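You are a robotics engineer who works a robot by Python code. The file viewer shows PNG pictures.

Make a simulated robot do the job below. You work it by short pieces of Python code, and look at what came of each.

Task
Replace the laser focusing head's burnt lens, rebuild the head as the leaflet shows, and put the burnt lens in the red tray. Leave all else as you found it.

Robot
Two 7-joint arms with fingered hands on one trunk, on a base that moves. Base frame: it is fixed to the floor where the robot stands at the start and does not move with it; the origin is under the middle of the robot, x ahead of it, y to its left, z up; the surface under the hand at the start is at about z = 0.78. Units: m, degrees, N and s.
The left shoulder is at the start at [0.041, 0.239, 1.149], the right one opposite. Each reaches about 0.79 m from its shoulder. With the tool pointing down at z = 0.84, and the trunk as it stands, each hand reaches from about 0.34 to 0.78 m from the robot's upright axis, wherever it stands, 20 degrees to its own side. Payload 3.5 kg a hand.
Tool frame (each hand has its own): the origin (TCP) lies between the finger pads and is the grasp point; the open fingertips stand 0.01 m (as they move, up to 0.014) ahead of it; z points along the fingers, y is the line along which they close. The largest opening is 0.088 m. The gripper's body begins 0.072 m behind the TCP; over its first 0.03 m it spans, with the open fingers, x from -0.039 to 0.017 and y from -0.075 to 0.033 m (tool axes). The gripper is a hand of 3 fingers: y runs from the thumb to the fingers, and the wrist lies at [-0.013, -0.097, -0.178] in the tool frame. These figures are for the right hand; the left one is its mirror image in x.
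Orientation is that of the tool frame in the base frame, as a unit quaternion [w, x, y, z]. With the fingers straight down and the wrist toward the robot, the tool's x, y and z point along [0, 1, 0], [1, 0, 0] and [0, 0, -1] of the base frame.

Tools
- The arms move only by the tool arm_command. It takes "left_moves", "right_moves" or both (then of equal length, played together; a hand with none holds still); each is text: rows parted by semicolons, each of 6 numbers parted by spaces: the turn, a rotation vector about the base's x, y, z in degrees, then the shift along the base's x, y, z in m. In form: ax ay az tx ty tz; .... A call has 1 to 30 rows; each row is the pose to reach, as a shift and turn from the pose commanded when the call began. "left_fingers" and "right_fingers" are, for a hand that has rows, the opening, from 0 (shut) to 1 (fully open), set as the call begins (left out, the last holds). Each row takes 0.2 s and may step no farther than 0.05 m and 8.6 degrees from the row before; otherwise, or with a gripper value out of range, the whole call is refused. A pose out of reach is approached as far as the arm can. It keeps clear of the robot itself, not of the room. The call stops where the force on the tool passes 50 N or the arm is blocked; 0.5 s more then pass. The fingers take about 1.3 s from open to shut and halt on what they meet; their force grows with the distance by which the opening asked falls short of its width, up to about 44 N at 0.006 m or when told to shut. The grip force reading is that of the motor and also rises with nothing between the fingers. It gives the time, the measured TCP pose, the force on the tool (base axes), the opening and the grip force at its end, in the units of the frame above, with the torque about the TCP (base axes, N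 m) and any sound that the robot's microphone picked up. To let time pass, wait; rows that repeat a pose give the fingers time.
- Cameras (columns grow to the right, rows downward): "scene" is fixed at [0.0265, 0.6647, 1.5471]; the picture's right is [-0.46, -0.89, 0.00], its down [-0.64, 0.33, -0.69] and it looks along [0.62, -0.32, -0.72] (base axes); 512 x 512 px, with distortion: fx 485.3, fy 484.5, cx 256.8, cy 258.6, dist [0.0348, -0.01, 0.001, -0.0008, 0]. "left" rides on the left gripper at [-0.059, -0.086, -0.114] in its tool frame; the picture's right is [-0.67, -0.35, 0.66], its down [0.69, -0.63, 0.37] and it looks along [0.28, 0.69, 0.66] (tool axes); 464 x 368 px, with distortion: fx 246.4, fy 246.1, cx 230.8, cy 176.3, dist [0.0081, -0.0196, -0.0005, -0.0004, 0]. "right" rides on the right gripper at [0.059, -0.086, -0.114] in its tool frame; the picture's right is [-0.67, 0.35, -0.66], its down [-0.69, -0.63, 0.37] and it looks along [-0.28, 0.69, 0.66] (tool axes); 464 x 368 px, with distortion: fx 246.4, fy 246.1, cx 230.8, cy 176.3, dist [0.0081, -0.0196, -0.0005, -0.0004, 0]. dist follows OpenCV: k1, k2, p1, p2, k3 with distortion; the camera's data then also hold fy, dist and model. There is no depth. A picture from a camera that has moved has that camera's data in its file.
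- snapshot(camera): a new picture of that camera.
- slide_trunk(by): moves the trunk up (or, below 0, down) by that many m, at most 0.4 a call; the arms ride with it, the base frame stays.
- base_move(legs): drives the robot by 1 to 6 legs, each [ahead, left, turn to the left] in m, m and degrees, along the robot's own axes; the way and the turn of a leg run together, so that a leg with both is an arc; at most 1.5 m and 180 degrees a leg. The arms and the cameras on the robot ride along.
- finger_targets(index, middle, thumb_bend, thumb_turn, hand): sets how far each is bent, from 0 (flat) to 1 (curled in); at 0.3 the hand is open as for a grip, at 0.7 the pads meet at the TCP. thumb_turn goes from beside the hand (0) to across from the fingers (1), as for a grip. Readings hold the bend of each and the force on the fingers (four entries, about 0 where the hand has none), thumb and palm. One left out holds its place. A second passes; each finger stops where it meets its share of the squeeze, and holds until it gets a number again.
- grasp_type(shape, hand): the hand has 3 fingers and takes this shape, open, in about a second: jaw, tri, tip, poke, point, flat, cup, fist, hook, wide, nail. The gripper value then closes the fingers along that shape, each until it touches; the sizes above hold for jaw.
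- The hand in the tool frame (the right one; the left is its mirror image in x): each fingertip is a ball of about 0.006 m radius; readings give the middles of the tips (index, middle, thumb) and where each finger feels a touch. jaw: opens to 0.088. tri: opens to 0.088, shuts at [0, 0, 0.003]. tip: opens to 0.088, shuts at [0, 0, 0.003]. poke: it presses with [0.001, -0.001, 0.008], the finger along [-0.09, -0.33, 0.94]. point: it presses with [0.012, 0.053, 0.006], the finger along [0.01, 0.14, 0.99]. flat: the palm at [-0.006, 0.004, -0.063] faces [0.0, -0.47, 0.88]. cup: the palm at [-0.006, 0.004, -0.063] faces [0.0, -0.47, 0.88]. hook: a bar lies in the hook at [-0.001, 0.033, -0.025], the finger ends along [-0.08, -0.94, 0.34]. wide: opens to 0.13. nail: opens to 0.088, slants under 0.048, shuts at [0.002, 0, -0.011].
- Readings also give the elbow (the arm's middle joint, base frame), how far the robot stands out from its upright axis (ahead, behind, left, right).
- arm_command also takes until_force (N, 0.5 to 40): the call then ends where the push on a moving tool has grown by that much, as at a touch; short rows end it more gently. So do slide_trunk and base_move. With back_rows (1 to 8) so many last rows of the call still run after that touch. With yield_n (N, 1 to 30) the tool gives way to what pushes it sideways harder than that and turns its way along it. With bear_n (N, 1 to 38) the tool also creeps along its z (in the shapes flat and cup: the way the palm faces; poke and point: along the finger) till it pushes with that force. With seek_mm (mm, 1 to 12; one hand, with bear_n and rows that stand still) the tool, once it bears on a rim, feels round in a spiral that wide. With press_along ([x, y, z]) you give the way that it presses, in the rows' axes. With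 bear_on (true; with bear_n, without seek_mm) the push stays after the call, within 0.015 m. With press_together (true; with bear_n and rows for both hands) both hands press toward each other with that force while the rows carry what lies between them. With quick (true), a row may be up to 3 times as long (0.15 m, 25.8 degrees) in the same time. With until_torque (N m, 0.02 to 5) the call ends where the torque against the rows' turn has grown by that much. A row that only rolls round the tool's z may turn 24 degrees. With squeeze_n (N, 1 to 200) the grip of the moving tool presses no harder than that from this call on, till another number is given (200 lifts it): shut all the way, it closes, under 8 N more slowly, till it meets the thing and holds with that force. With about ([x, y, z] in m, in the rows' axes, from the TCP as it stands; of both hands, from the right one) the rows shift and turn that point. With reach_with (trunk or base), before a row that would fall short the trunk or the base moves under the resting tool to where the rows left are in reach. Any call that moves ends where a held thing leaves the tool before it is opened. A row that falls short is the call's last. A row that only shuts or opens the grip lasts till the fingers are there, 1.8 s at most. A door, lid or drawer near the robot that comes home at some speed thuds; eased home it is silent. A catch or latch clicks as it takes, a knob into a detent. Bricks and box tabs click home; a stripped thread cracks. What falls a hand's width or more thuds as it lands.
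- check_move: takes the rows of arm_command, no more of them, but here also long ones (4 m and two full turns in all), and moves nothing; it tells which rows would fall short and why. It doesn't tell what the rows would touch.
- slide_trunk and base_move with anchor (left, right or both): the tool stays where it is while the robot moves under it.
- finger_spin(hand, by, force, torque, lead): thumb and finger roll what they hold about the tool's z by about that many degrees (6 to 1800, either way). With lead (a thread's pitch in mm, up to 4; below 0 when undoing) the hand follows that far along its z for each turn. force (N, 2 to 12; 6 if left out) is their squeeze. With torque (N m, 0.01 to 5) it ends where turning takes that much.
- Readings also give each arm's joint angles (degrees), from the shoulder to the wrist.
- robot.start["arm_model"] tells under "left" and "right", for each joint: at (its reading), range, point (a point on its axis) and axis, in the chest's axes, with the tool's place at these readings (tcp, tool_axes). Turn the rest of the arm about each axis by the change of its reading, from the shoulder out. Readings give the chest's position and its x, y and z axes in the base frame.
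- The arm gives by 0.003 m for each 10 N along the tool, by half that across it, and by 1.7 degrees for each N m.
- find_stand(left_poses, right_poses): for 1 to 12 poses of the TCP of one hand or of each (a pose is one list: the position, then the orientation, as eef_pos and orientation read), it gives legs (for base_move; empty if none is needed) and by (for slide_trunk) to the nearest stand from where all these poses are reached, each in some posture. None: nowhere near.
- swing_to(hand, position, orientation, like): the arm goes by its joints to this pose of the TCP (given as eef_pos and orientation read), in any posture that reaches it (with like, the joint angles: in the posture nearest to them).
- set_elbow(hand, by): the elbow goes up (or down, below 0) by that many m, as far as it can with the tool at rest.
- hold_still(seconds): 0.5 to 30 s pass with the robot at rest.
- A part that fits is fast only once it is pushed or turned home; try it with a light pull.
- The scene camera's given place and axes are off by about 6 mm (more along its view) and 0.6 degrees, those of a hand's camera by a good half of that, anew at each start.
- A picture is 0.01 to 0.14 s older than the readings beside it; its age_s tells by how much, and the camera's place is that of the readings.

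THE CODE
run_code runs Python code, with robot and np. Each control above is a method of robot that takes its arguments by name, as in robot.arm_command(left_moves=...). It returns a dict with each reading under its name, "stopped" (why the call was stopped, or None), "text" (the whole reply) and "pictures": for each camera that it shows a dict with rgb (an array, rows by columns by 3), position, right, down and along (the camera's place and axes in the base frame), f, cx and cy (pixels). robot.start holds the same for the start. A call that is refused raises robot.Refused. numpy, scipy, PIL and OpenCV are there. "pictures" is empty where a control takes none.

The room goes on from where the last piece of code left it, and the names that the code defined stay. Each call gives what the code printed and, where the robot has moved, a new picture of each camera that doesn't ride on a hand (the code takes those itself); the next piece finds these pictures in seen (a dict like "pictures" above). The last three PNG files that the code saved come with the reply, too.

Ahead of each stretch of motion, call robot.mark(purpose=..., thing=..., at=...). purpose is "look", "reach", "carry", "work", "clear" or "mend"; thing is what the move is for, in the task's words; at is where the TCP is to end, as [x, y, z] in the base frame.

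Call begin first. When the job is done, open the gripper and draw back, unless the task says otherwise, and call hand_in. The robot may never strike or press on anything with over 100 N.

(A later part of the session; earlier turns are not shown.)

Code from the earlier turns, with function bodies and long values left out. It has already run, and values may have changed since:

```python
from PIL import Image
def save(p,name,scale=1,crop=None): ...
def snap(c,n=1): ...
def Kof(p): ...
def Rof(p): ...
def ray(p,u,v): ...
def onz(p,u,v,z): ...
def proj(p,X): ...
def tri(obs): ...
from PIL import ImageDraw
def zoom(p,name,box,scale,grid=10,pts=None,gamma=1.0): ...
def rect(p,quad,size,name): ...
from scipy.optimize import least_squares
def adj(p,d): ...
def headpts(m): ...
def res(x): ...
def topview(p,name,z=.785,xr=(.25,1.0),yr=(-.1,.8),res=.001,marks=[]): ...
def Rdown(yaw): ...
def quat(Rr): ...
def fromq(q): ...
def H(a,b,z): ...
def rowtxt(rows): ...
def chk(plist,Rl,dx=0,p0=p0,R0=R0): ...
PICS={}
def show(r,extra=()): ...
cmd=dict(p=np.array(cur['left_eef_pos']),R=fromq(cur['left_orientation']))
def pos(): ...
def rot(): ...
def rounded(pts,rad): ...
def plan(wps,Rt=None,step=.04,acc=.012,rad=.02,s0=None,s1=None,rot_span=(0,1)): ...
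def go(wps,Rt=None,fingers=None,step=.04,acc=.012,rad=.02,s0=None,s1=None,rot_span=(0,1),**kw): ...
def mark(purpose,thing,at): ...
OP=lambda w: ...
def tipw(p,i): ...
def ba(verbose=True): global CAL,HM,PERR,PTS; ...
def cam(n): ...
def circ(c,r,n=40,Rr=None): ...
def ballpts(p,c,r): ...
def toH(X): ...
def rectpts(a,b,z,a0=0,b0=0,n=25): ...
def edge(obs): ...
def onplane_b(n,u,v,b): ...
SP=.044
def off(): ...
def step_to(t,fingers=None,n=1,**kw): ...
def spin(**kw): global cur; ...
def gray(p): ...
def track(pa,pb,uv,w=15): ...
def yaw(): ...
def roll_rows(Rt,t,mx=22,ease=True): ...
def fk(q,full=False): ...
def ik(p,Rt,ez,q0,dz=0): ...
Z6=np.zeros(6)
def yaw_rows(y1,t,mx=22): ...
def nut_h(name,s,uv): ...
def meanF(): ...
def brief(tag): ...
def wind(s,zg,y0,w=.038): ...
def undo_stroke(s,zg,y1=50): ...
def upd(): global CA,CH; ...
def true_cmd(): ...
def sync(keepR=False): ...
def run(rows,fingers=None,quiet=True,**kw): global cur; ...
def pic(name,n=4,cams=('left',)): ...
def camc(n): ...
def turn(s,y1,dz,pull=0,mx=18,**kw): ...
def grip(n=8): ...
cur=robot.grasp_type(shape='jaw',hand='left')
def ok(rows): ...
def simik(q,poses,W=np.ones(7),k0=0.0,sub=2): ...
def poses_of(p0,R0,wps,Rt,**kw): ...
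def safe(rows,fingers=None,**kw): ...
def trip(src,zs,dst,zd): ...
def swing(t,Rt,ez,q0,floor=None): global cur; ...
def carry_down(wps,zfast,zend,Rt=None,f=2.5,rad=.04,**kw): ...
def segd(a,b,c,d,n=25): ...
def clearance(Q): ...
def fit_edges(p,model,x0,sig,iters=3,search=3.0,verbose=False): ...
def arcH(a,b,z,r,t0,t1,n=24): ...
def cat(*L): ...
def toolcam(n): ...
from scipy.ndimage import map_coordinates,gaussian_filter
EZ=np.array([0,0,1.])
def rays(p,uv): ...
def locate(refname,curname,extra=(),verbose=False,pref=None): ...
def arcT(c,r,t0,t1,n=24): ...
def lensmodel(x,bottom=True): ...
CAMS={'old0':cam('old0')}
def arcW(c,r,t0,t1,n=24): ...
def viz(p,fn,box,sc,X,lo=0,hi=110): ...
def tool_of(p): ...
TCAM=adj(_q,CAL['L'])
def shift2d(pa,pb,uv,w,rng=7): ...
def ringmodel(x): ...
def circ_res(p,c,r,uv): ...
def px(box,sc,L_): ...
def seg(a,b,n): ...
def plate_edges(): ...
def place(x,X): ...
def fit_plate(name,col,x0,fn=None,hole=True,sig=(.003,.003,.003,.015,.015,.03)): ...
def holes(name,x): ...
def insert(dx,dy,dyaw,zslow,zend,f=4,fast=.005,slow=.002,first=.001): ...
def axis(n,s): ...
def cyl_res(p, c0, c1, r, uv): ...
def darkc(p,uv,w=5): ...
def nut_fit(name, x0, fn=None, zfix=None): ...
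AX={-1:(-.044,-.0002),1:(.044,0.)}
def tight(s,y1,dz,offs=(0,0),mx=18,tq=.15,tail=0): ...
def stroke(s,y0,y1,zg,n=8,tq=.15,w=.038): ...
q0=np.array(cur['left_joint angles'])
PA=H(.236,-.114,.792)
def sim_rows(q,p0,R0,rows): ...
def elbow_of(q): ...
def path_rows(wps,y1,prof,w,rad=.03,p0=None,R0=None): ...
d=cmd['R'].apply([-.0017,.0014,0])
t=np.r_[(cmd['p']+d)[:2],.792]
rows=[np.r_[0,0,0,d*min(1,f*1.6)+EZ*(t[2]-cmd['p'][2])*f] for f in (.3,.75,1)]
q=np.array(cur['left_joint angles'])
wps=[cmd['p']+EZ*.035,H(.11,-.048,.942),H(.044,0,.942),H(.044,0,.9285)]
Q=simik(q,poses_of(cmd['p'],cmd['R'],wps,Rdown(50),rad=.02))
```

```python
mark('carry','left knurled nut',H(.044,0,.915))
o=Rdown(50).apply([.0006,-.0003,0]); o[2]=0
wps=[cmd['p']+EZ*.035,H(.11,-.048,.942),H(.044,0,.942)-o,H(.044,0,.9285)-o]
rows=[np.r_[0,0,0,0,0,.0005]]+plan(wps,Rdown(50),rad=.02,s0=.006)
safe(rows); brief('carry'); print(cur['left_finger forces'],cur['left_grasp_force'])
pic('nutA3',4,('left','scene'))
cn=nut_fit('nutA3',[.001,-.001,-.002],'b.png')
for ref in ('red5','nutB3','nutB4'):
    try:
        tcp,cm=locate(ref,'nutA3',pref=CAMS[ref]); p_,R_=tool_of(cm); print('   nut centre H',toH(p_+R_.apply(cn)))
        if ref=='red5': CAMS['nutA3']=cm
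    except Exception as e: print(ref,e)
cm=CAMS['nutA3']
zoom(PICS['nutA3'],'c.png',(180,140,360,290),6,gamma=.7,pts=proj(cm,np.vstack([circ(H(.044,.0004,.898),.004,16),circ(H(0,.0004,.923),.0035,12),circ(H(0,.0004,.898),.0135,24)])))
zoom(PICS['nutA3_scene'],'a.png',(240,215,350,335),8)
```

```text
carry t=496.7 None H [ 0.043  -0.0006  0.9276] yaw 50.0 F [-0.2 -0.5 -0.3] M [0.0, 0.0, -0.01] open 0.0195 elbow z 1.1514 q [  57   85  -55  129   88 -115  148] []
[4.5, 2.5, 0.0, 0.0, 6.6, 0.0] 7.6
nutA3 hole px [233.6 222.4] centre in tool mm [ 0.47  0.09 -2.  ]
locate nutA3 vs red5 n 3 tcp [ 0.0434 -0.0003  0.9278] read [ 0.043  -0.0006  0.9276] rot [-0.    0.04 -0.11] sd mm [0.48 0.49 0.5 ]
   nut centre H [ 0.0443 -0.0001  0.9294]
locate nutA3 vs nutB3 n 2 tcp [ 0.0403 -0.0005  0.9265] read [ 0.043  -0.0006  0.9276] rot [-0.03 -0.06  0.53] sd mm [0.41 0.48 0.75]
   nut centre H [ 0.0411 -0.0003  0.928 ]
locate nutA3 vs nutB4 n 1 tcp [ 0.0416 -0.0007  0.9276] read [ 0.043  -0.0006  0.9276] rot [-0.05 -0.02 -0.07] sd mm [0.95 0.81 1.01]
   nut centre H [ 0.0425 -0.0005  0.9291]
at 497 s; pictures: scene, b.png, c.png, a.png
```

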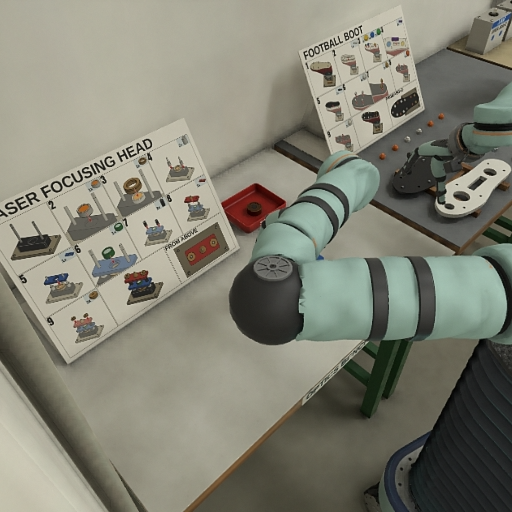

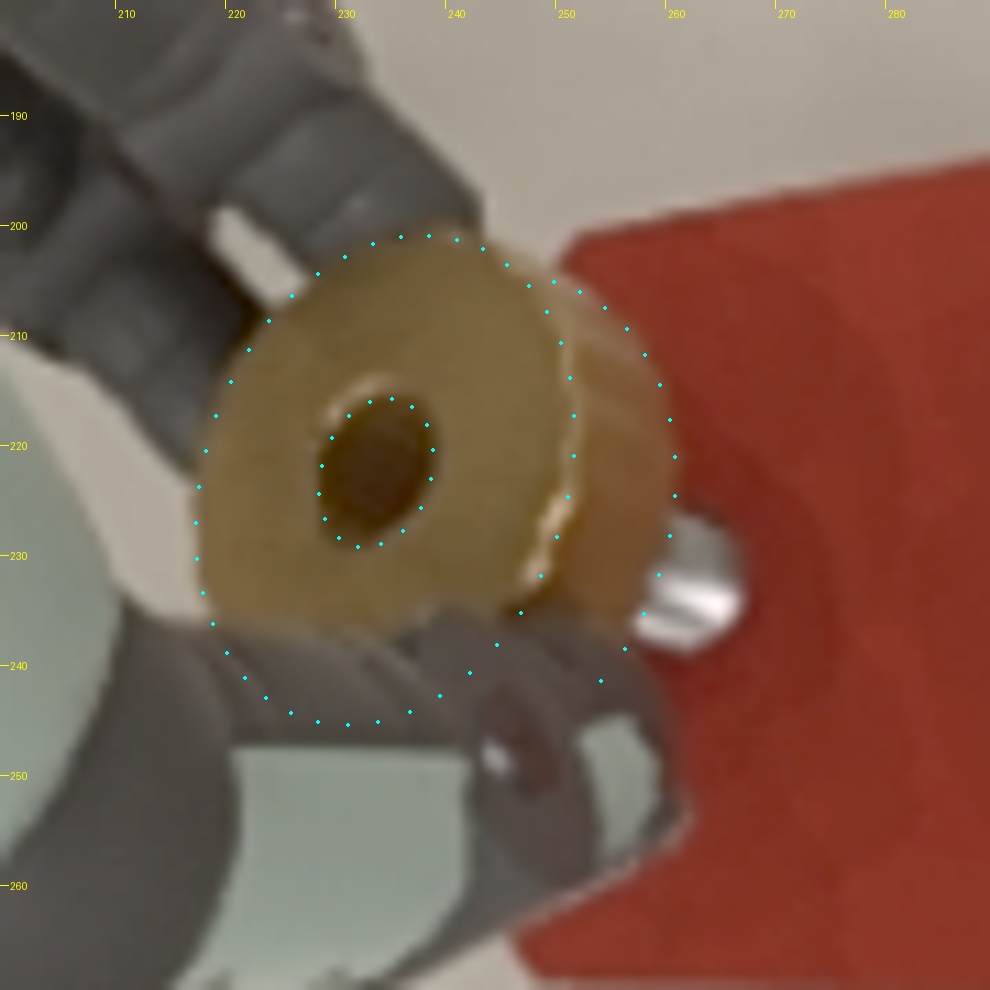

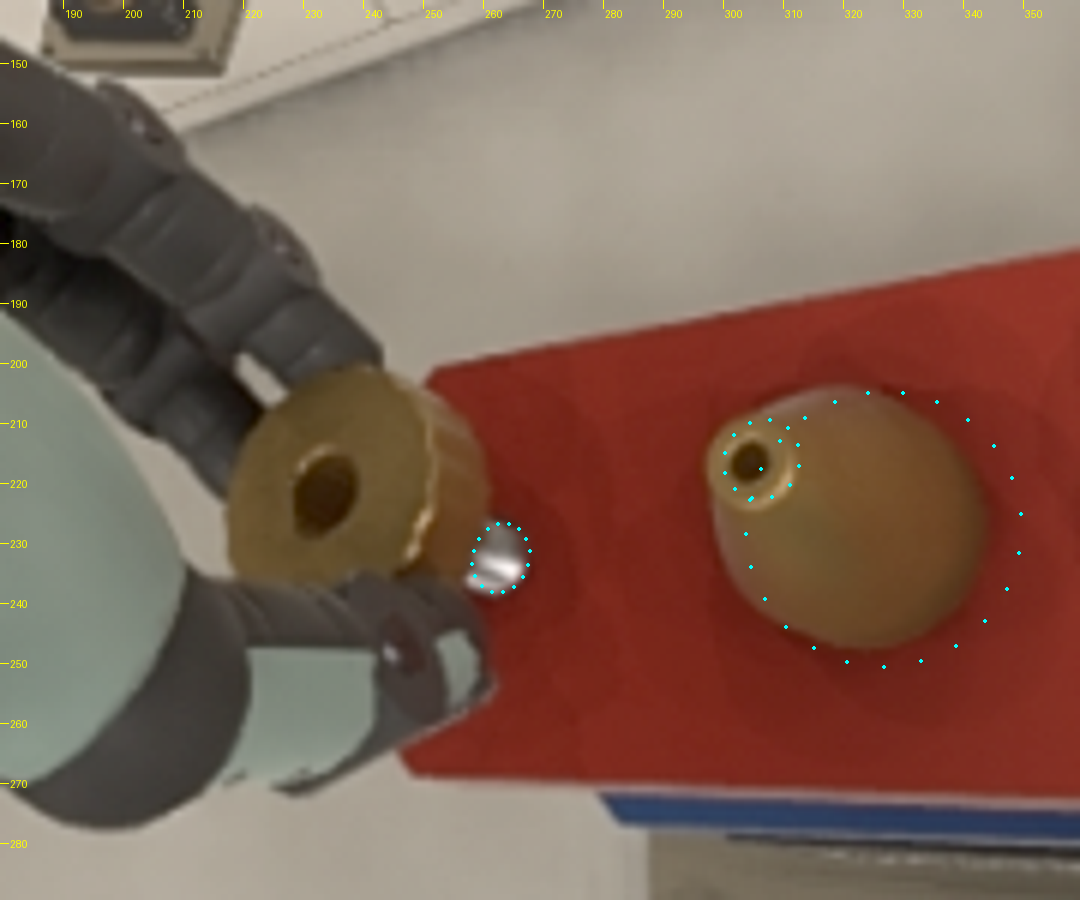

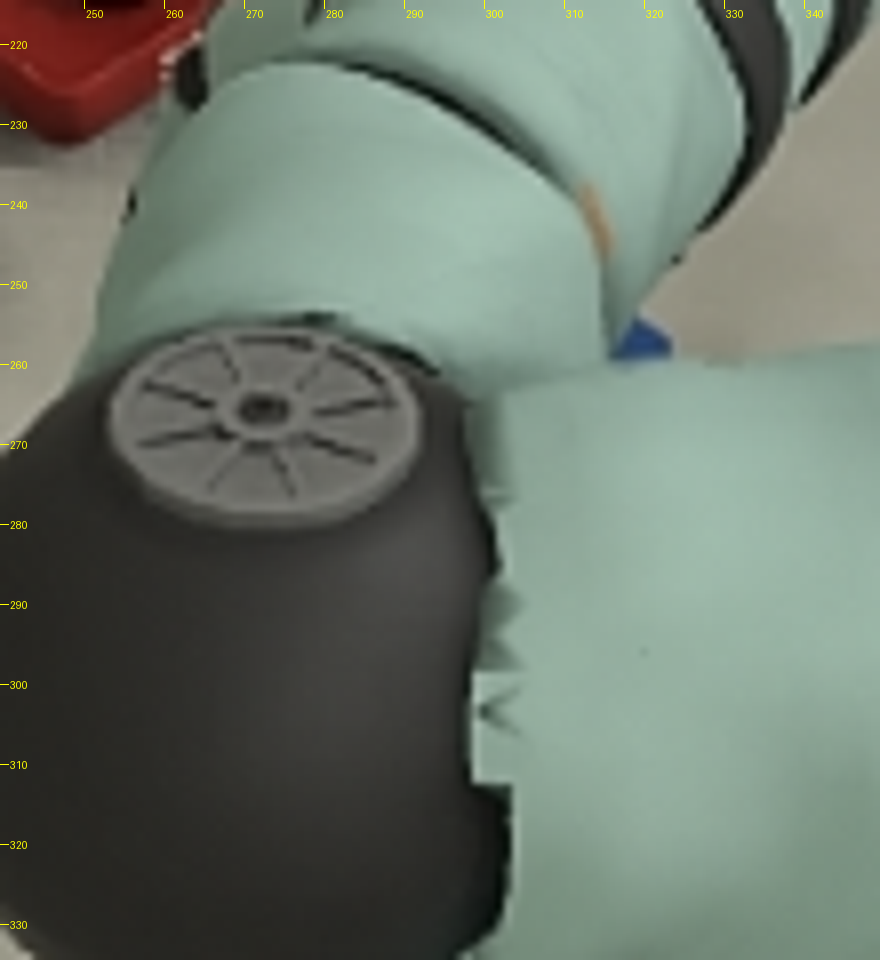

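```python
insert(.0004,.0004,0,.90,.910,f=3)
pic('nutA4',4); nut_fit('nutA4',[.001,-.001,-.002],'b.png')
zoom(PICS['nutB5'],'a.png',(200,180,290,270),11,gamma=.6); print(toH(PICS['nutB5']['tcp']))
```

```text
insert t=499.1 stopped in row 10 (left hand): the force on the tool changed by as much as was asked; the commanded pose now lies on the row's line, as far along as the tool got H [0.0441 0.0014 0.9159] yaw 50.0 F [-1.8  0.8  0.6] M [0.03, -0.02, 0.02] open 0.0192 elbow z 1.1452 q [  55   84  -56  128   85 -114  147] []
   cmd [0.044  0.0008 0.9141] [4.3, 2.9, 0.1, 0.1, 7.2, 0.0] ["stopped in row 10 (left hand): the force on the tool changed by as much as was asked; the commanded pose now lies on the row's line, as far along as the tool got"]
nutA4 hole px [232.6 223.8] centre in tool mm [ 1.51 -0.12 -2.  ]
[-0.0444 -0.001   0.9138]
at 499 s; pictures: scene, b.png, a.png
```

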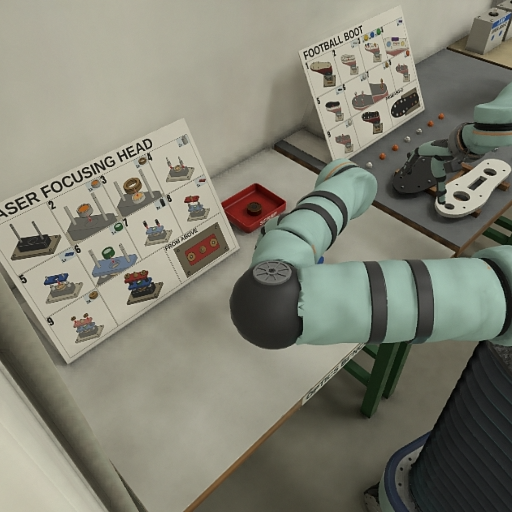

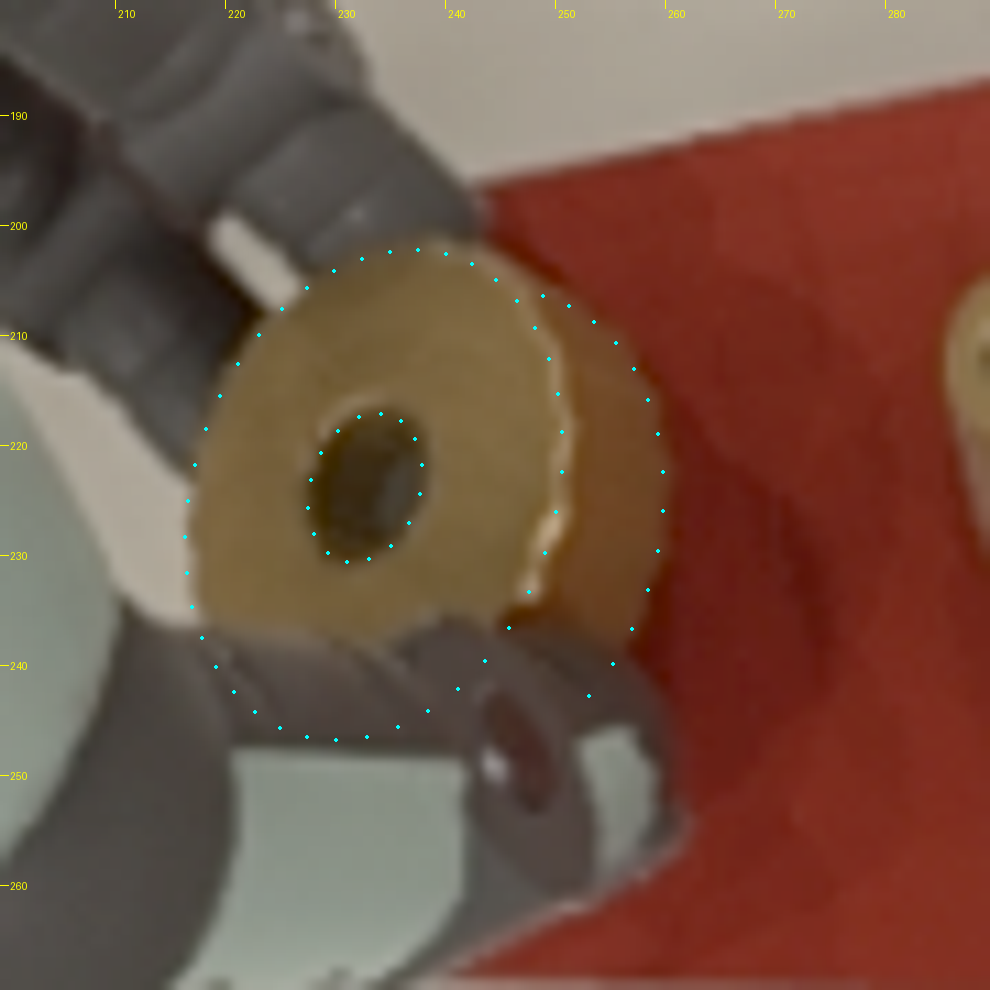

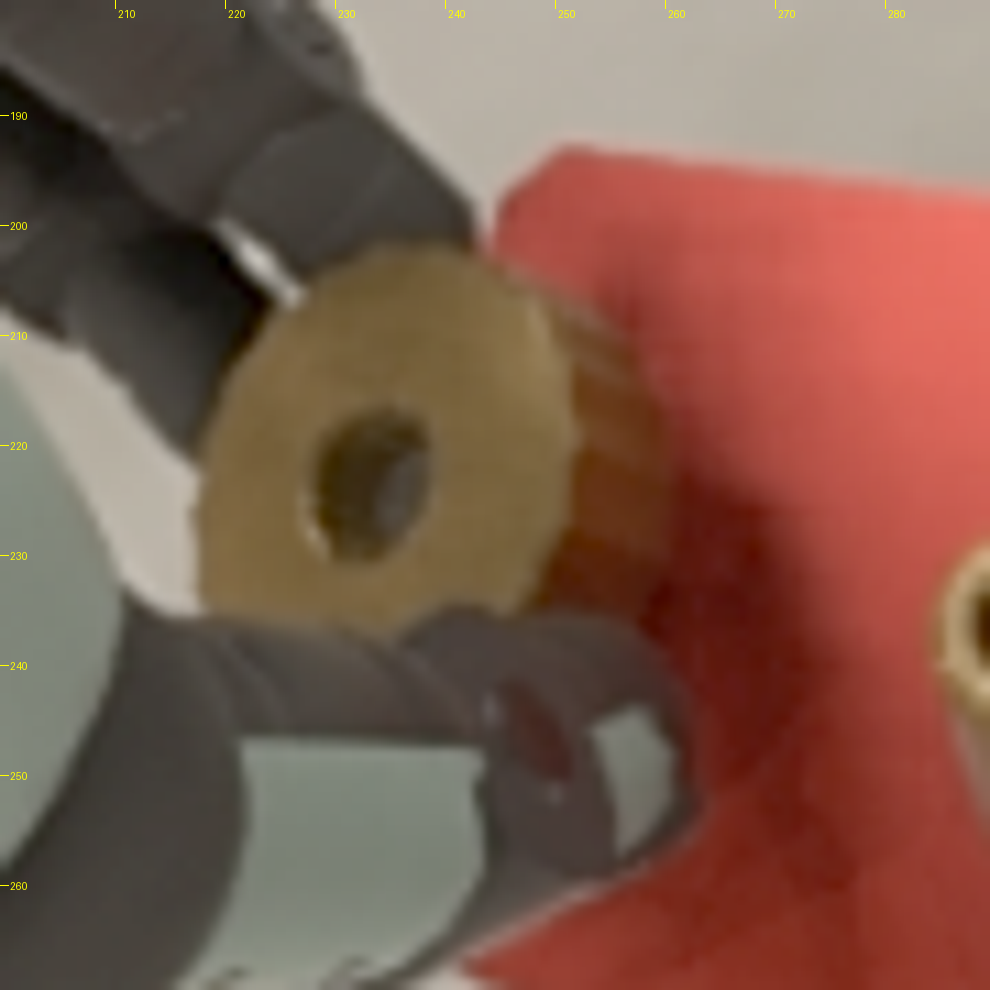

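```python
q=np.array(cur['left_joint angles'])
Q3=simik(q,[(cmd['p'],Rdown(y)) for y in np.linspace(50,-114,17)]); print(Q3[[-3,-2,-1]].round(),Q3.max(0).round())
mark('work','left knurled nut',H(SP,0,.911))
AX[1]=(.0442,-.0002)
tight(1,-106,-.0010,offs=(.0007,0),tail=0)
pic('tA1',3); nut_fit('tA1',[.001,-.001,-.002],'b.png'); print(toH(cmd['p']))
```

```text
[[  49.   84.  -48.   92.  152.  -87.  -57.]
 [  52.   81.  -49.   88.  155.  -97.  -61.]
 [  55.   78.  -50.   85.  158. -107.  -64.]] [ 55. 101. -47. 130. 158. -36. 147.]
tight t=501.3 None H [ 0.045  -0.0014  0.9131] yaw -105.7 F [-0.3  0.7  2.1] M [0.02, 0.02, 0.0] open 0.023 elbow z 1.1282 q [ 52  80 -48  88 155 -99 -62] []
     [4.6, 3.6, 0.0, 0.0, 8.1, 0.0] []
tA1 hole px [231.9 221.8] centre in tool mm [ 1.35  1.36 -2.  ]
[ 0.0446 -0.0008  0.9131]
at 501 s; pictures: scene, b.png
```

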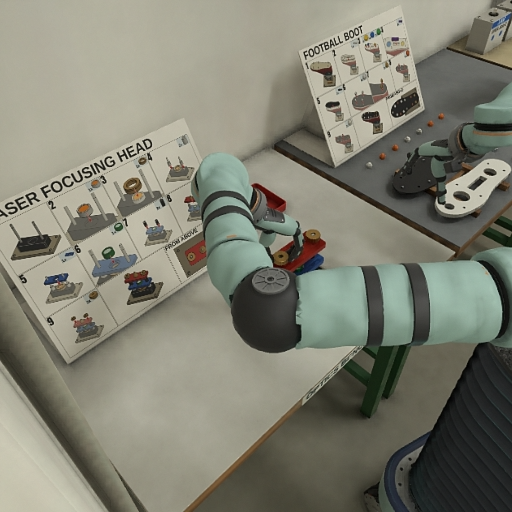

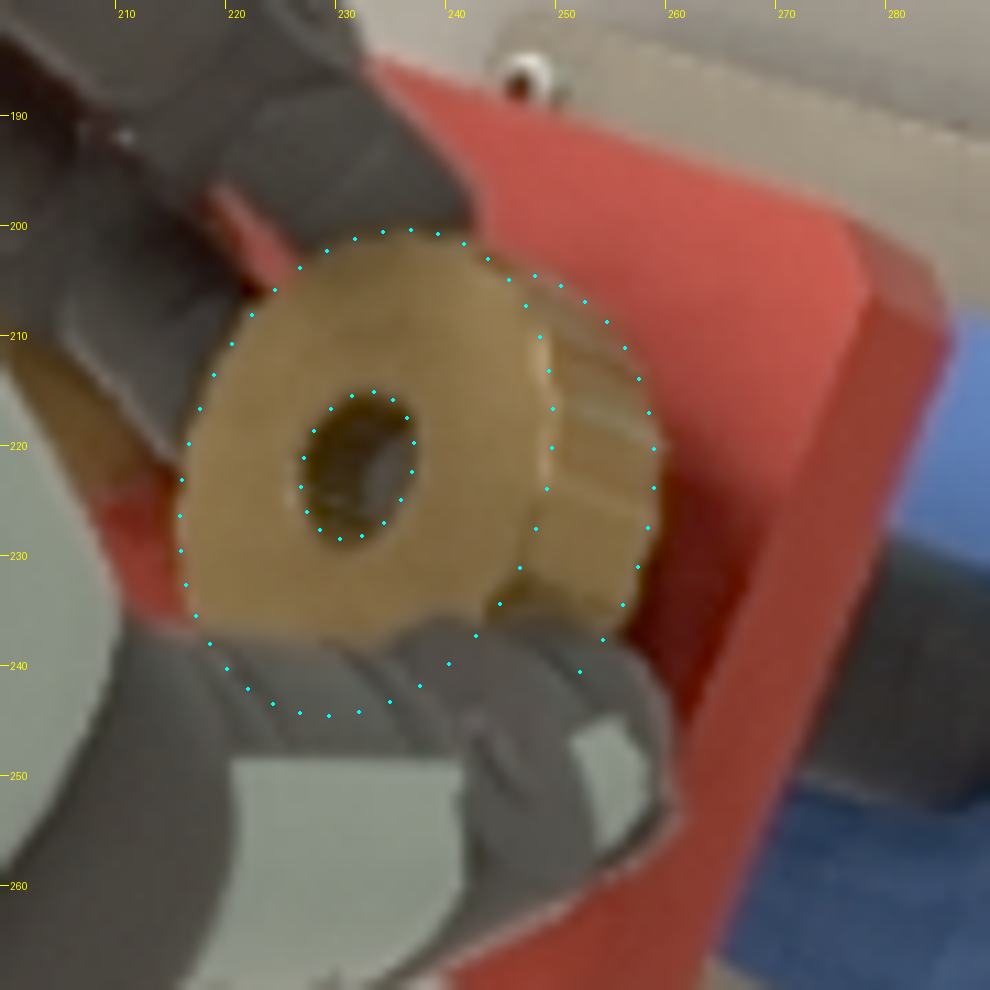

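```python
AX[1]=(.0446,-.0008)
z=.9135
for k in range(3):
    print(ok([Z6]+yaw_rows(55,H(SP,0,z))))
    st=stroke(1,55,-114,z); z-=.00055
    if st: break
pic('tA4',3,('left','scene'))
nut_fit('tA4',[.001,-.001,-.002],'b.png')
zoom(PICS['tA4_scene'],'a.png',(255,215,335,295),10)
```

```text
(True, 'every row is in reach')
wind t=504.6 None H [ 0.0423 -0.002   0.9142] yaw 54.8 F [ 0.4 -0.2  0.6] M [-0.01, 0.03, 0.0] open 0.0378 elbow z 1.1449 q [  57   83  -57  127   89 -118  154] []
tight t=508.8 None H [ 0.0433 -0.0006  0.9127] yaw -114.1 F [-0.7  0.1  1.4] M [0.03, 0.01, -0.01] open 0.0207 elbow z 1.1276 q [  55   79  -50   86  158 -106  -64] []
     [4.7, 3.3, 0.0, 0.1, 7.4, 0.0] []
(True, 'every row is in reach')
wind t=512.5 None H [ 0.0428 -0.0003  0.9123] yaw 54.8 F [-0.2 -0.4  0.4] M [-0.02, -0.02, -0.01] open 0.0382 elbow z 1.1438 q [  57   82  -58  127   89 -118  154] []
tight t=516.9 None H [ 0.0448 -0.0009  0.9121] yaw -114.0 F [ 1.7 -0.1 -0.3] M [0.02, 0.0, 0.07] open 0.0219 elbow z 1.1275 q [  55   79  -50   86  158 -107  -64] []
     [3.3, 2.3, 0.0, 0.1, 7.0, 0.0] []
(True, 'every row is in reach')
wind t=520.6 None H [ 0.0416 -0.      0.9132] yaw 55.1 F [0.7 0.4 0.3] M [-0.03, -0.01, -0.01] open 0.0377 elbow z 1.143 q [  58   82  -58  127   89 -118  155] []
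tight t=524.7 None H [ 0.0449 -0.0002  0.9122] yaw -113.8 F [-0.2 -0.1 -0.7] M [-0.04, 0.0, 0.05] open 0.0214 elbow z 1.1252 q [  55   78  -50   85  157 -106  -65] []
     [5.4, 2.7, 0.0, 0.0, 8.0, 0.1] []
tA4 hole px [230.9 221. ] centre in tool mm [ 1.78  2.35 -2.  ]
at 525 s; pictures: scene, b.png, a.png
```

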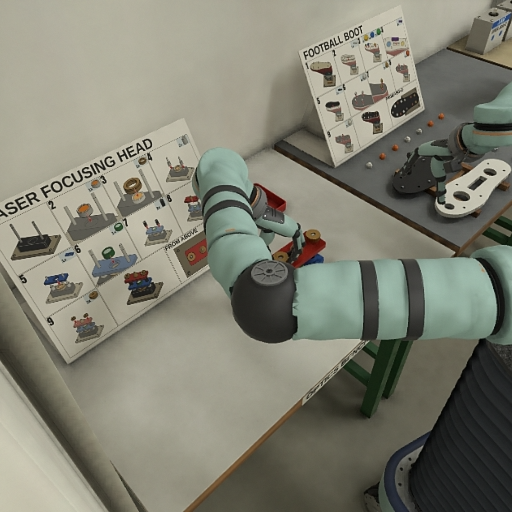

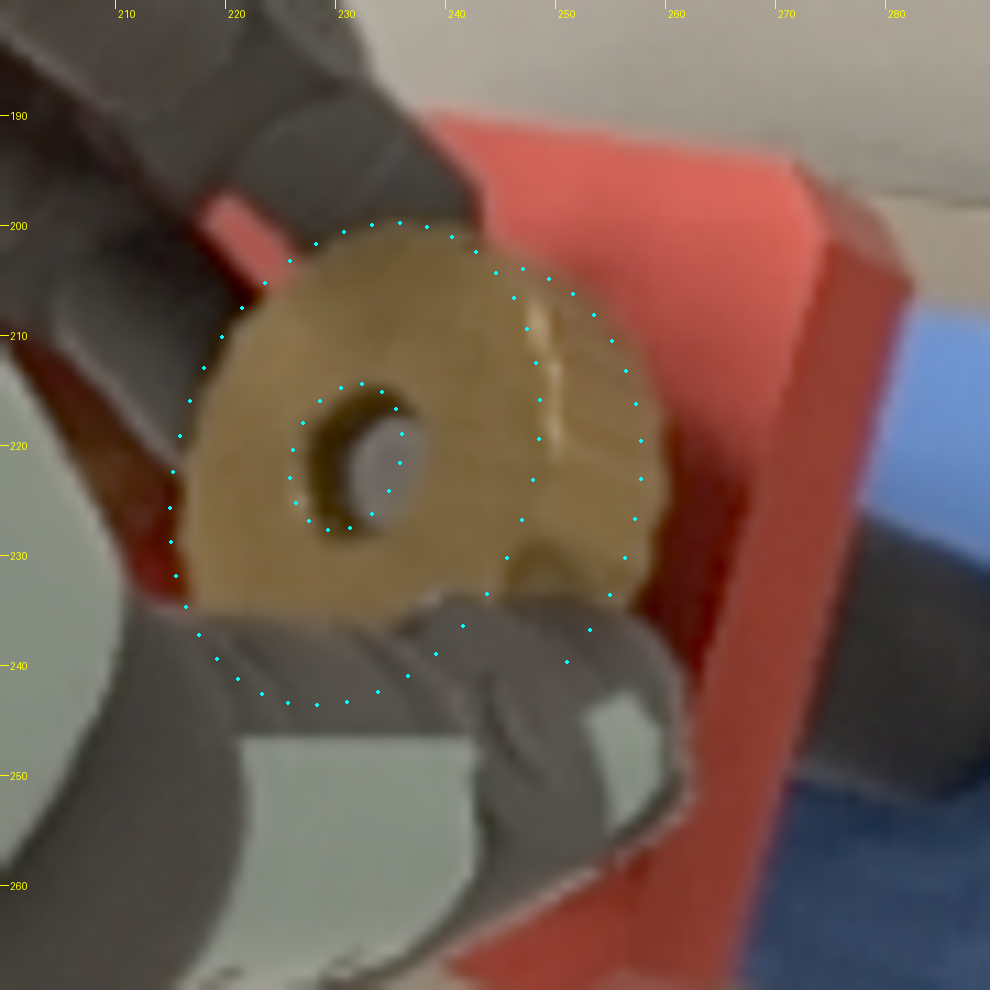

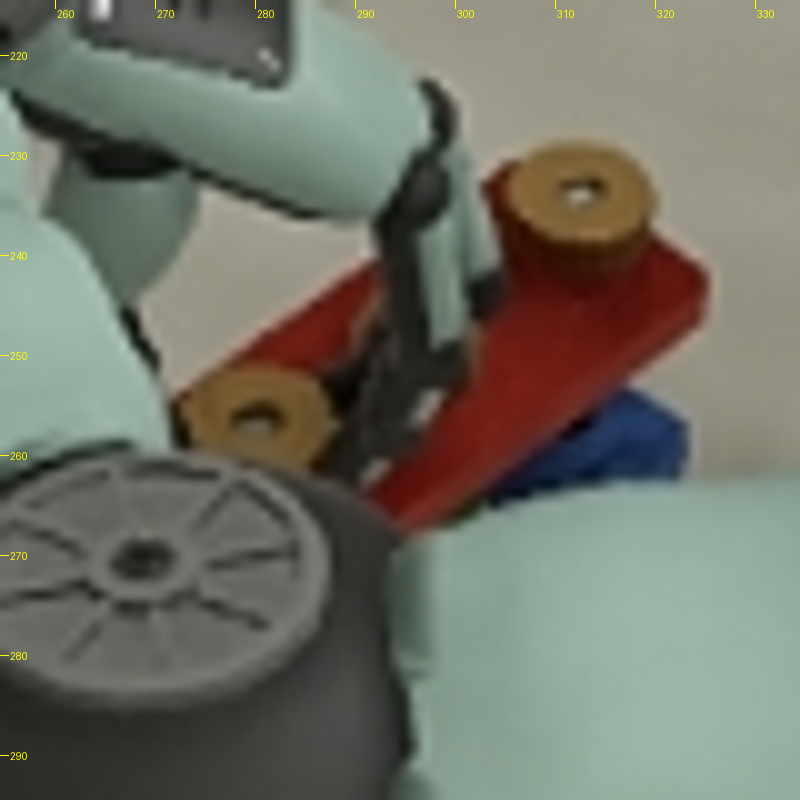

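```python
z=.9121
for k in range(3):
    st=stroke(1,55,-114,z,n=10); z-=.00055
    if st or abs(cur['left_moment'][2])>.14: break
pic('tA7',3,('left','scene'))
nut_fit('tA7',[.001,-.001,-.002],'b.png')
zoom(PICS['tA7_scene'],'a.png',(255,215,335,295),10)
```

```text
wind t=528.5 None H [0.0438 0.0002 0.9117] yaw 55.2 F [-0.1  0.3  0.3] M [0.0, -0.02, 0.03] open 0.0376 elbow z 1.1434 q [  57   82  -58  127   88 -118  155] []
tight t=532.2 None H [ 0.0441 -0.0015  0.9117] yaw -114.1 F [1.9 0.6 2.3] M [0.03, 0.01, 0.04] open 0.0205 elbow z 1.1323 q [  56   78  -52   85  158 -105  -66] []
     [7.7, 2.1, 0.0, 0.0, 10.9, 0.1] []
wind t=535.9 None H [ 0.0444 -0.0009  0.912 ] yaw 54.8 F [ 0.4 -0.1  0.2] M [-0.01, 0.01, 0.0] open 0.0376 elbow z 1.1463 q [  58   82  -60  127   88 -117  154] []
tight t=540.0 None H [ 0.0444 -0.0016  0.9115] yaw -114.0 F [-0.7  1.4  1.9] M [0.01, -0.01, 0.02] open 0.0188 elbow z 1.1317 q [  56   79  -52   85  158 -105  -66] []
     [6.5, 3.3, 0.0, 0.1, 10.2, 0.0] []
wind t=543.8 None H [ 0.0441 -0.0004  0.9109] yaw 54.8 F [ 0.1  0.4 -0.1] M [0.0, 0.02, 0.02] open 0.0372 elbow z 1.1451 q [  58   82  -60  127   88 -117  155] []
tight t=547.6 None H [ 0.0443 -0.0006  0.9102] yaw -114.0 F [-0.4 -0.6  1.6] M [0.01, -0.03, 0.1] open 0.0178 elbow z 1.1337 q [  57   79  -54   85  158 -104  -67] []
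     [6.6, 2.9, 0.1, 0.1, 8.6, 0.1] []
tA7 hole px [232.5 223.3] centre in tool mm [ 1.43  0.24 -2.  ]
at 548 s; pictures: scene, b.png, a.png
```

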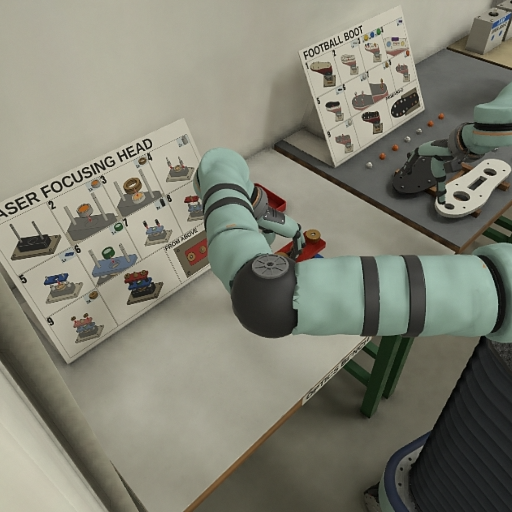

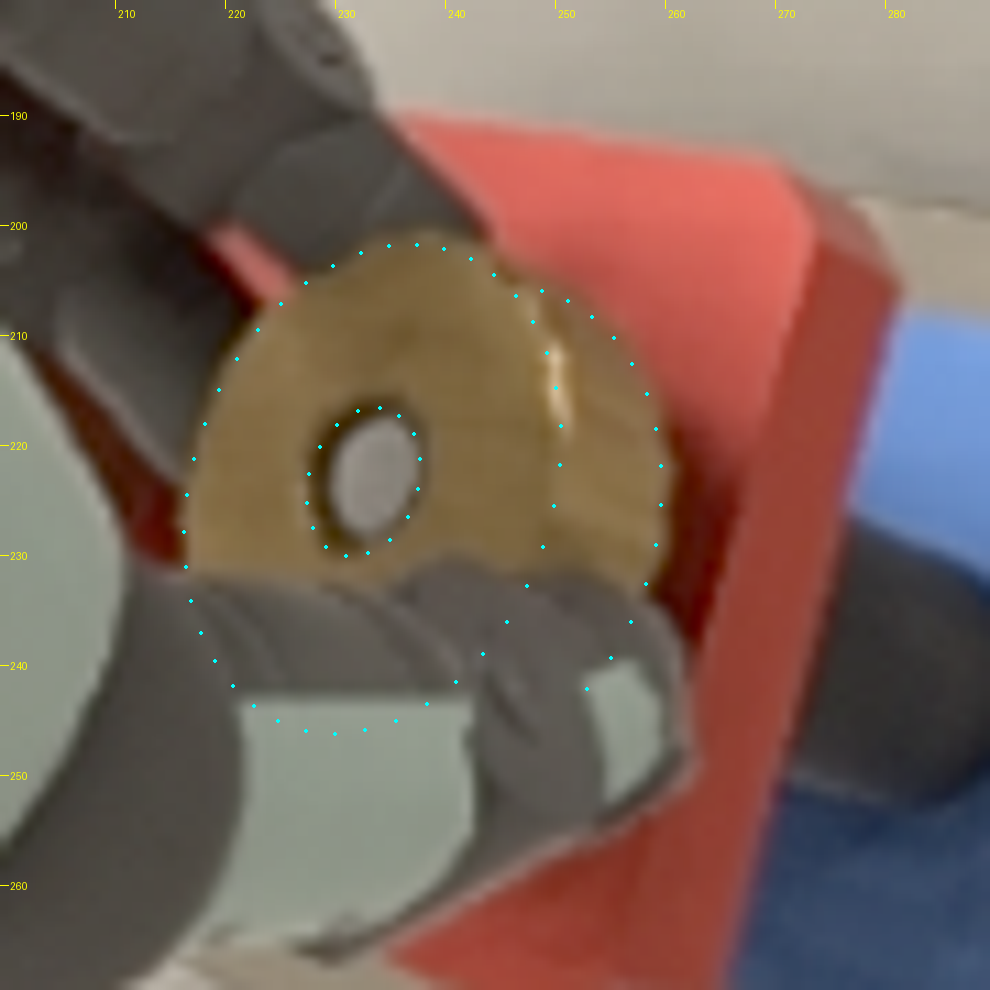

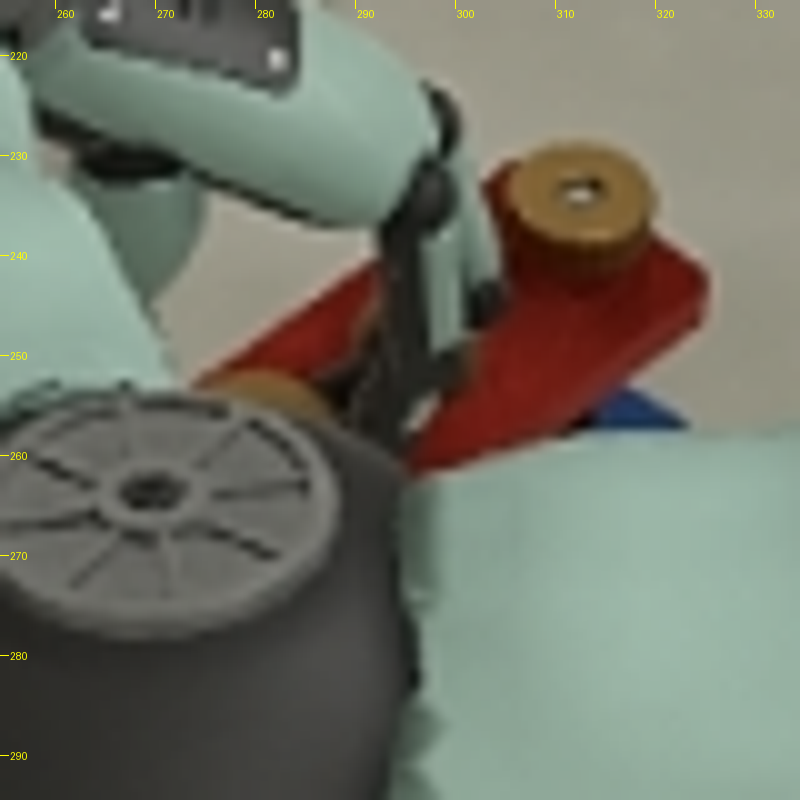

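```python
wind(1,.9108,-30); grip(16); brief('grip'); tight(1,-110,-.0002,mx=6,tq=.25)
pic('tA8',3,('left','scene'))
nut_fit('tA8',[.001,-.001,-.002],'b.png')
```

```text
wind t=550.8 None H [0.0439 0.0005 0.9101] yaw -30.2 F [-0.6  0.5  1. ] M [-0.03, 0.0, -0.01] open 0.0382 elbow z 1.2037 q [ 46 101 -56 118  98 -34  12] []
grip t=552.2 None H [0.0438 0.0006 0.9098] yaw -30.2 F [ 0.43 -0.4   0.2 ] M [-0.02, 0.01, 0.04] open 0.0202 elbow z 1.2037 q [ 46 101 -56 118  99 -34  12] []
tight t=556.7 None H [ 0.0445 -0.0023  0.9109] yaw -109.7 F [-8.2  0.3  2.3] M [0.01, 0.01, 0.21] open 0.0192 elbow z 1.1365 q [  55   80  -53   86  157 -101  -65] []
     [10.0, 8.9, 0.0, 0.0, 19.2, 0.0] []
tA8 hole px [231.2 225.2] centre in tool mm [ 2.81 -0.2  -2.  ]
at 557 s; pictures: scene, b.png
```

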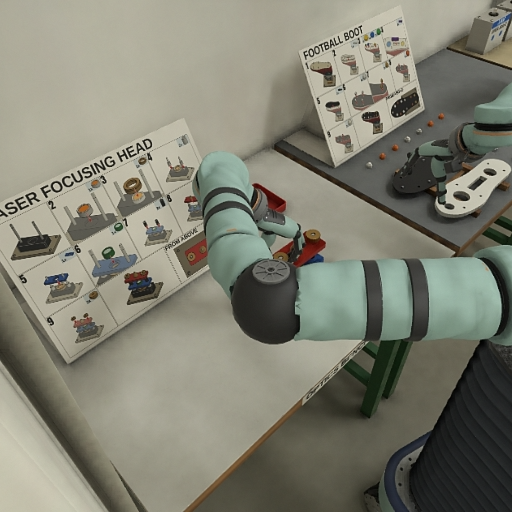

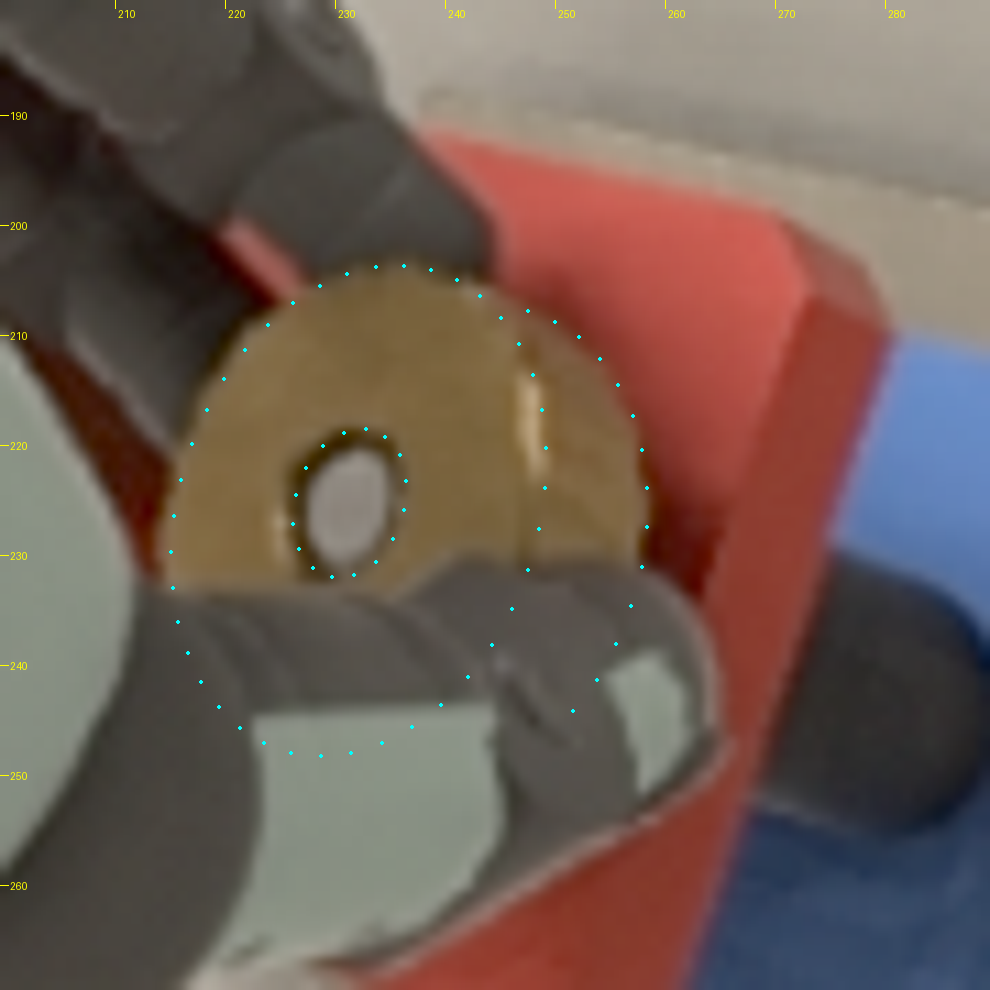

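```python
for n in 'd e f g h i j k l m n o p q r'.split():
    p=PICS[n]; print(n,toH(p['tcp']),round((p['R']*Rdown(0).inv()).as_euler('zyx',degrees=True)[0]))
def tile(names,fn,box=(218,208,250,240),sc=9):
    W=(box[2]-box[0])*sc; im=Image.new('RGB',(W*4,W*((len(names)+3)//4)))
    for i,n in enumerate(names):
        a=(255*(PICS[n]['rgb']/255.)**.6).astype(np.uint8); t=Image.fromarray(a).crop(box).resize((W,W),Image.BICUBIC)
        ImageDraw.Draw(t).text((4,4),n,fill=(255,255,0)); im.paste(t,(W*(i%4),W*(i//4)))
    im.save(fn)
tile(['d','e','f','n','o','p','tB3','tB6','tB7','tA4','tA7','tA8'],'a.png')
```

```text
d [ 0.0434 -0.0017  0.9158] 16
e [0.0448 0.0001 0.9161] 16
f [ 0.0449 -0.002   0.9165] 56
g [0.044  0.0004 0.9159] -24
h [ 0.0451 -0.0033  0.9163] 56
i [ 0.0437 -0.0022  0.9555] -100
j [0.04   0.004  0.9183] 70
k [0.0437 0.001  0.917 ] -100
l [0.0451 0.0006 0.9187] 50
m [0.042  0.0008 0.9414] 50
n [ 0.2351 -0.1129  0.8136] 16
o [ 0.236  -0.1137  0.7942] 16
p [ 0.1891 -0.0889  0.9712] 16
q [-0.0459 -0.0022  0.9114] -100
r [-0.0425  0.0013  0.918 ] 46
at 557 s; pictures: a.png
```

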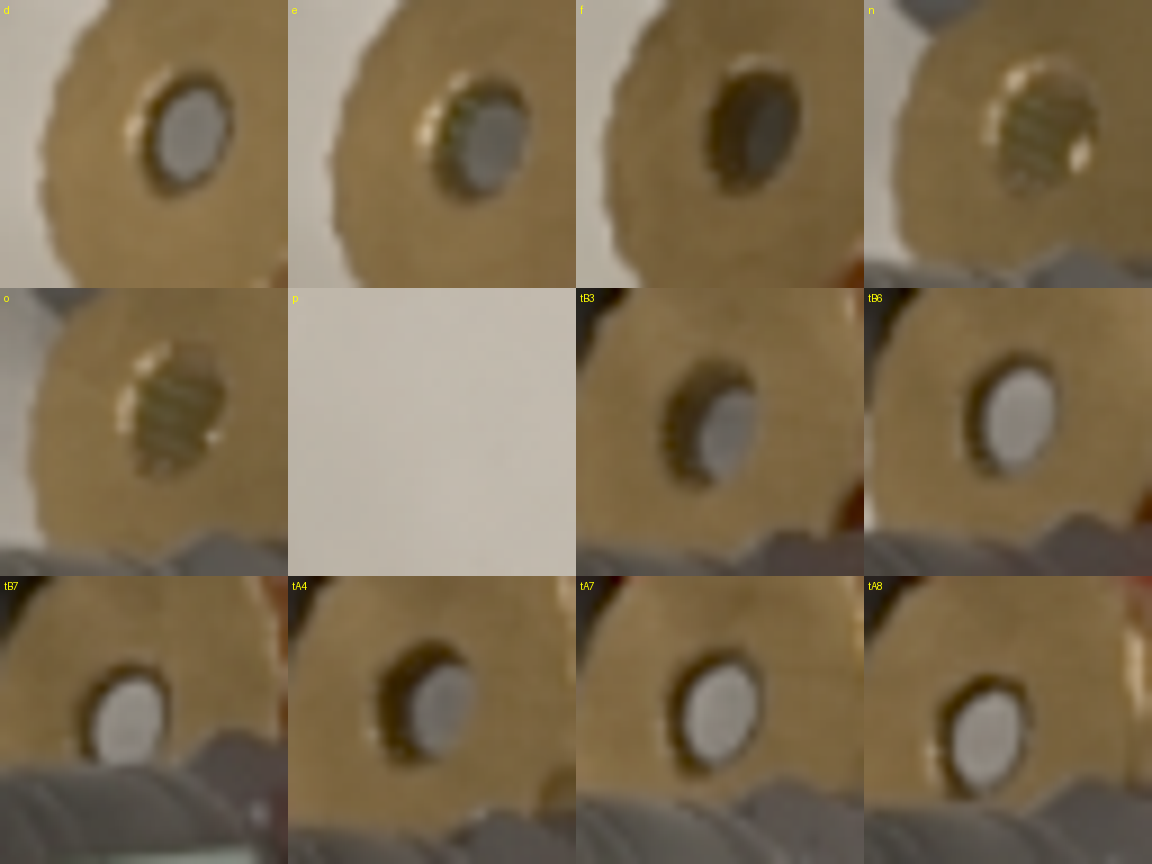

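```python
from scipy.special import erf
def depthfit(n,uv0,vmax=None):
    p=PICS[n]; img=(p['rgb']/255.)**2.2
    U,V=np.meshgrid(np.arange(int(uv0[0])-8,int(uv0[0])+9),np.arange(int(uv0[1])-9,int(uv0[1])+10))
    m=np.ones(U.shape,bool) if vmax is None else V<=vmax
    ss=4; us=(np.arange(U.shape[1]*ss)+.5)/ss-.5+U[0,0]; vs=(np.arange(U.shape[0]*ss)+.5)/ss-.5+V[0,0]
    UU,VV=np.meshgrid(us,vs); d=rays(TCAM,np.c_[UU.ravel(),VV.ravel()]); o=TCAM['position']
    obs=np.sqrt(img[V,U])
    def pl(z): return (o+d*((z-o[2])/d[:,2])[:,None])[:,:2]
    A=pl(-.002)
    def model(x):
        c=x[:2]*1e-3; B=pl(-.002+x[2]*1e-3)
        h=.5*(1+erf((x[3]*1e-3-np.linalg.norm(A-c,axis=1))/1.2e-4)); t=.5*(1+erf((x[4]*1e-3-np.linalg.norm(B-c,axis=1))/1.2e-4))
        L=[1-h,h*(1-t),h*t]; out=[]
        for l in L:
            g=gaussian_filter(l.reshape(UU.shape),abs(x[5])*ss,mode='nearest'); out.append(g.reshape(U.shape[0],ss,U.shape[1],ss).mean((1,3))[m])
        M=np.array(out).T; co=np.linalg.lstsq(M,obs[m],rcond=None)[0]; return (M@co-obs[m]).ravel()
    o_,d_=ray(TCAM,*uv0); c0=o_+d_*((-.002-o_[2])/d_[2])
    f=least_squares(model,[c0[0]*1e3,c0[1]*1e3,1,4.2,3.3,.6],diff_step=1e-2,loss='soft_l1',f_scale=.02)
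    print(n,'depth %.2f  hole r %.2f post r %.2f blur %.2f'%tuple(f.x[2:]),'rms %.3f'%f.fun.std())
depthfit('d',(238.5,222.5)); depthfit('e',(239,223)); depthfit('tB3',(232.5,222.5)); depthfit('tB6',(234,221.5)); depthfit('tB7',(231.5,224),227); depthfit('tA4',(233,221.5)); depthfit('tA7',(233,222.5),230); depthfit('tA8',(231,225.5),231)
```

```text
d depth 0.59  hole r 4.06 post r 2.96 blur 0.39 rms 0.032
e depth 1.54  hole r 4.17 post r 3.03 blur 0.37 rms 0.040
tB3 depth 3.20  hole r 4.50 post r 3.38 blur 0.68 rms 0.012
tB6 depth 1.03  hole r 4.36 post r 3.18 blur 0.46 rms 0.017
tB7 depth 0.73  hole r 4.29 post r 3.06 blur 0.29 rms 0.016
tA4 depth 2.39  hole r 4.34 post r 3.13 blur 0.47 rms 0.016
tA7 depth 0.77  hole r 4.44 post r 3.18 blur 0.46 rms 0.022
tA8 depth 0.52  hole r 4.25 post r 3.15 blur 0.44 rms 0.025
at 557 s; pictures: none, as the robot has not moved
```

```python
q=np.array(cur['left_joint angles'])
END=H(.16,-.09,.985)
rows=[Z6]+path_rows([np.r_[cmd['p'][:2],.965],END],-10,[2,4,6,7,8,10,12,15,18,20,20,18,13,6],[5]+[8.4]*10+[7,4.5,2])
Q=sim_rows(q,cmd['p'],cmd['R'],rows[1:]); print(Q[-1].round(),Q.max(0).round(),Q.min(0).round(),np.abs(np.diff(Q,axis=0)).max(0).round(),elbow_of(Q[-1]))
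rows=[Z6]+path_rows([np.r_[cmd['p'][:2],.965],END],-10,[2,4,6,7,8,10,12,15,18,20,20,18,13,6],[5]+[8.4]*10+[7,4.5,2])
print(ok(rows), np.abs(np.diff(np.array(rows),axis=0)).max(0))
```

```text
[ 40. 141. -66. 133. 140. -13. -24.] [ 55. 141. -50. 133. 157. -13. -24.] [  39.   80.  -66.   86.  139. -101.  -65.] [2. 7. 3. 5. 3. 8. 6.] [0.114  0.4585 1.3445]
(True, 'every row is in reach') [0.     0.     8.1951 0.0193 0.0142 0.0113]
at 557 s; pictures: scene
```

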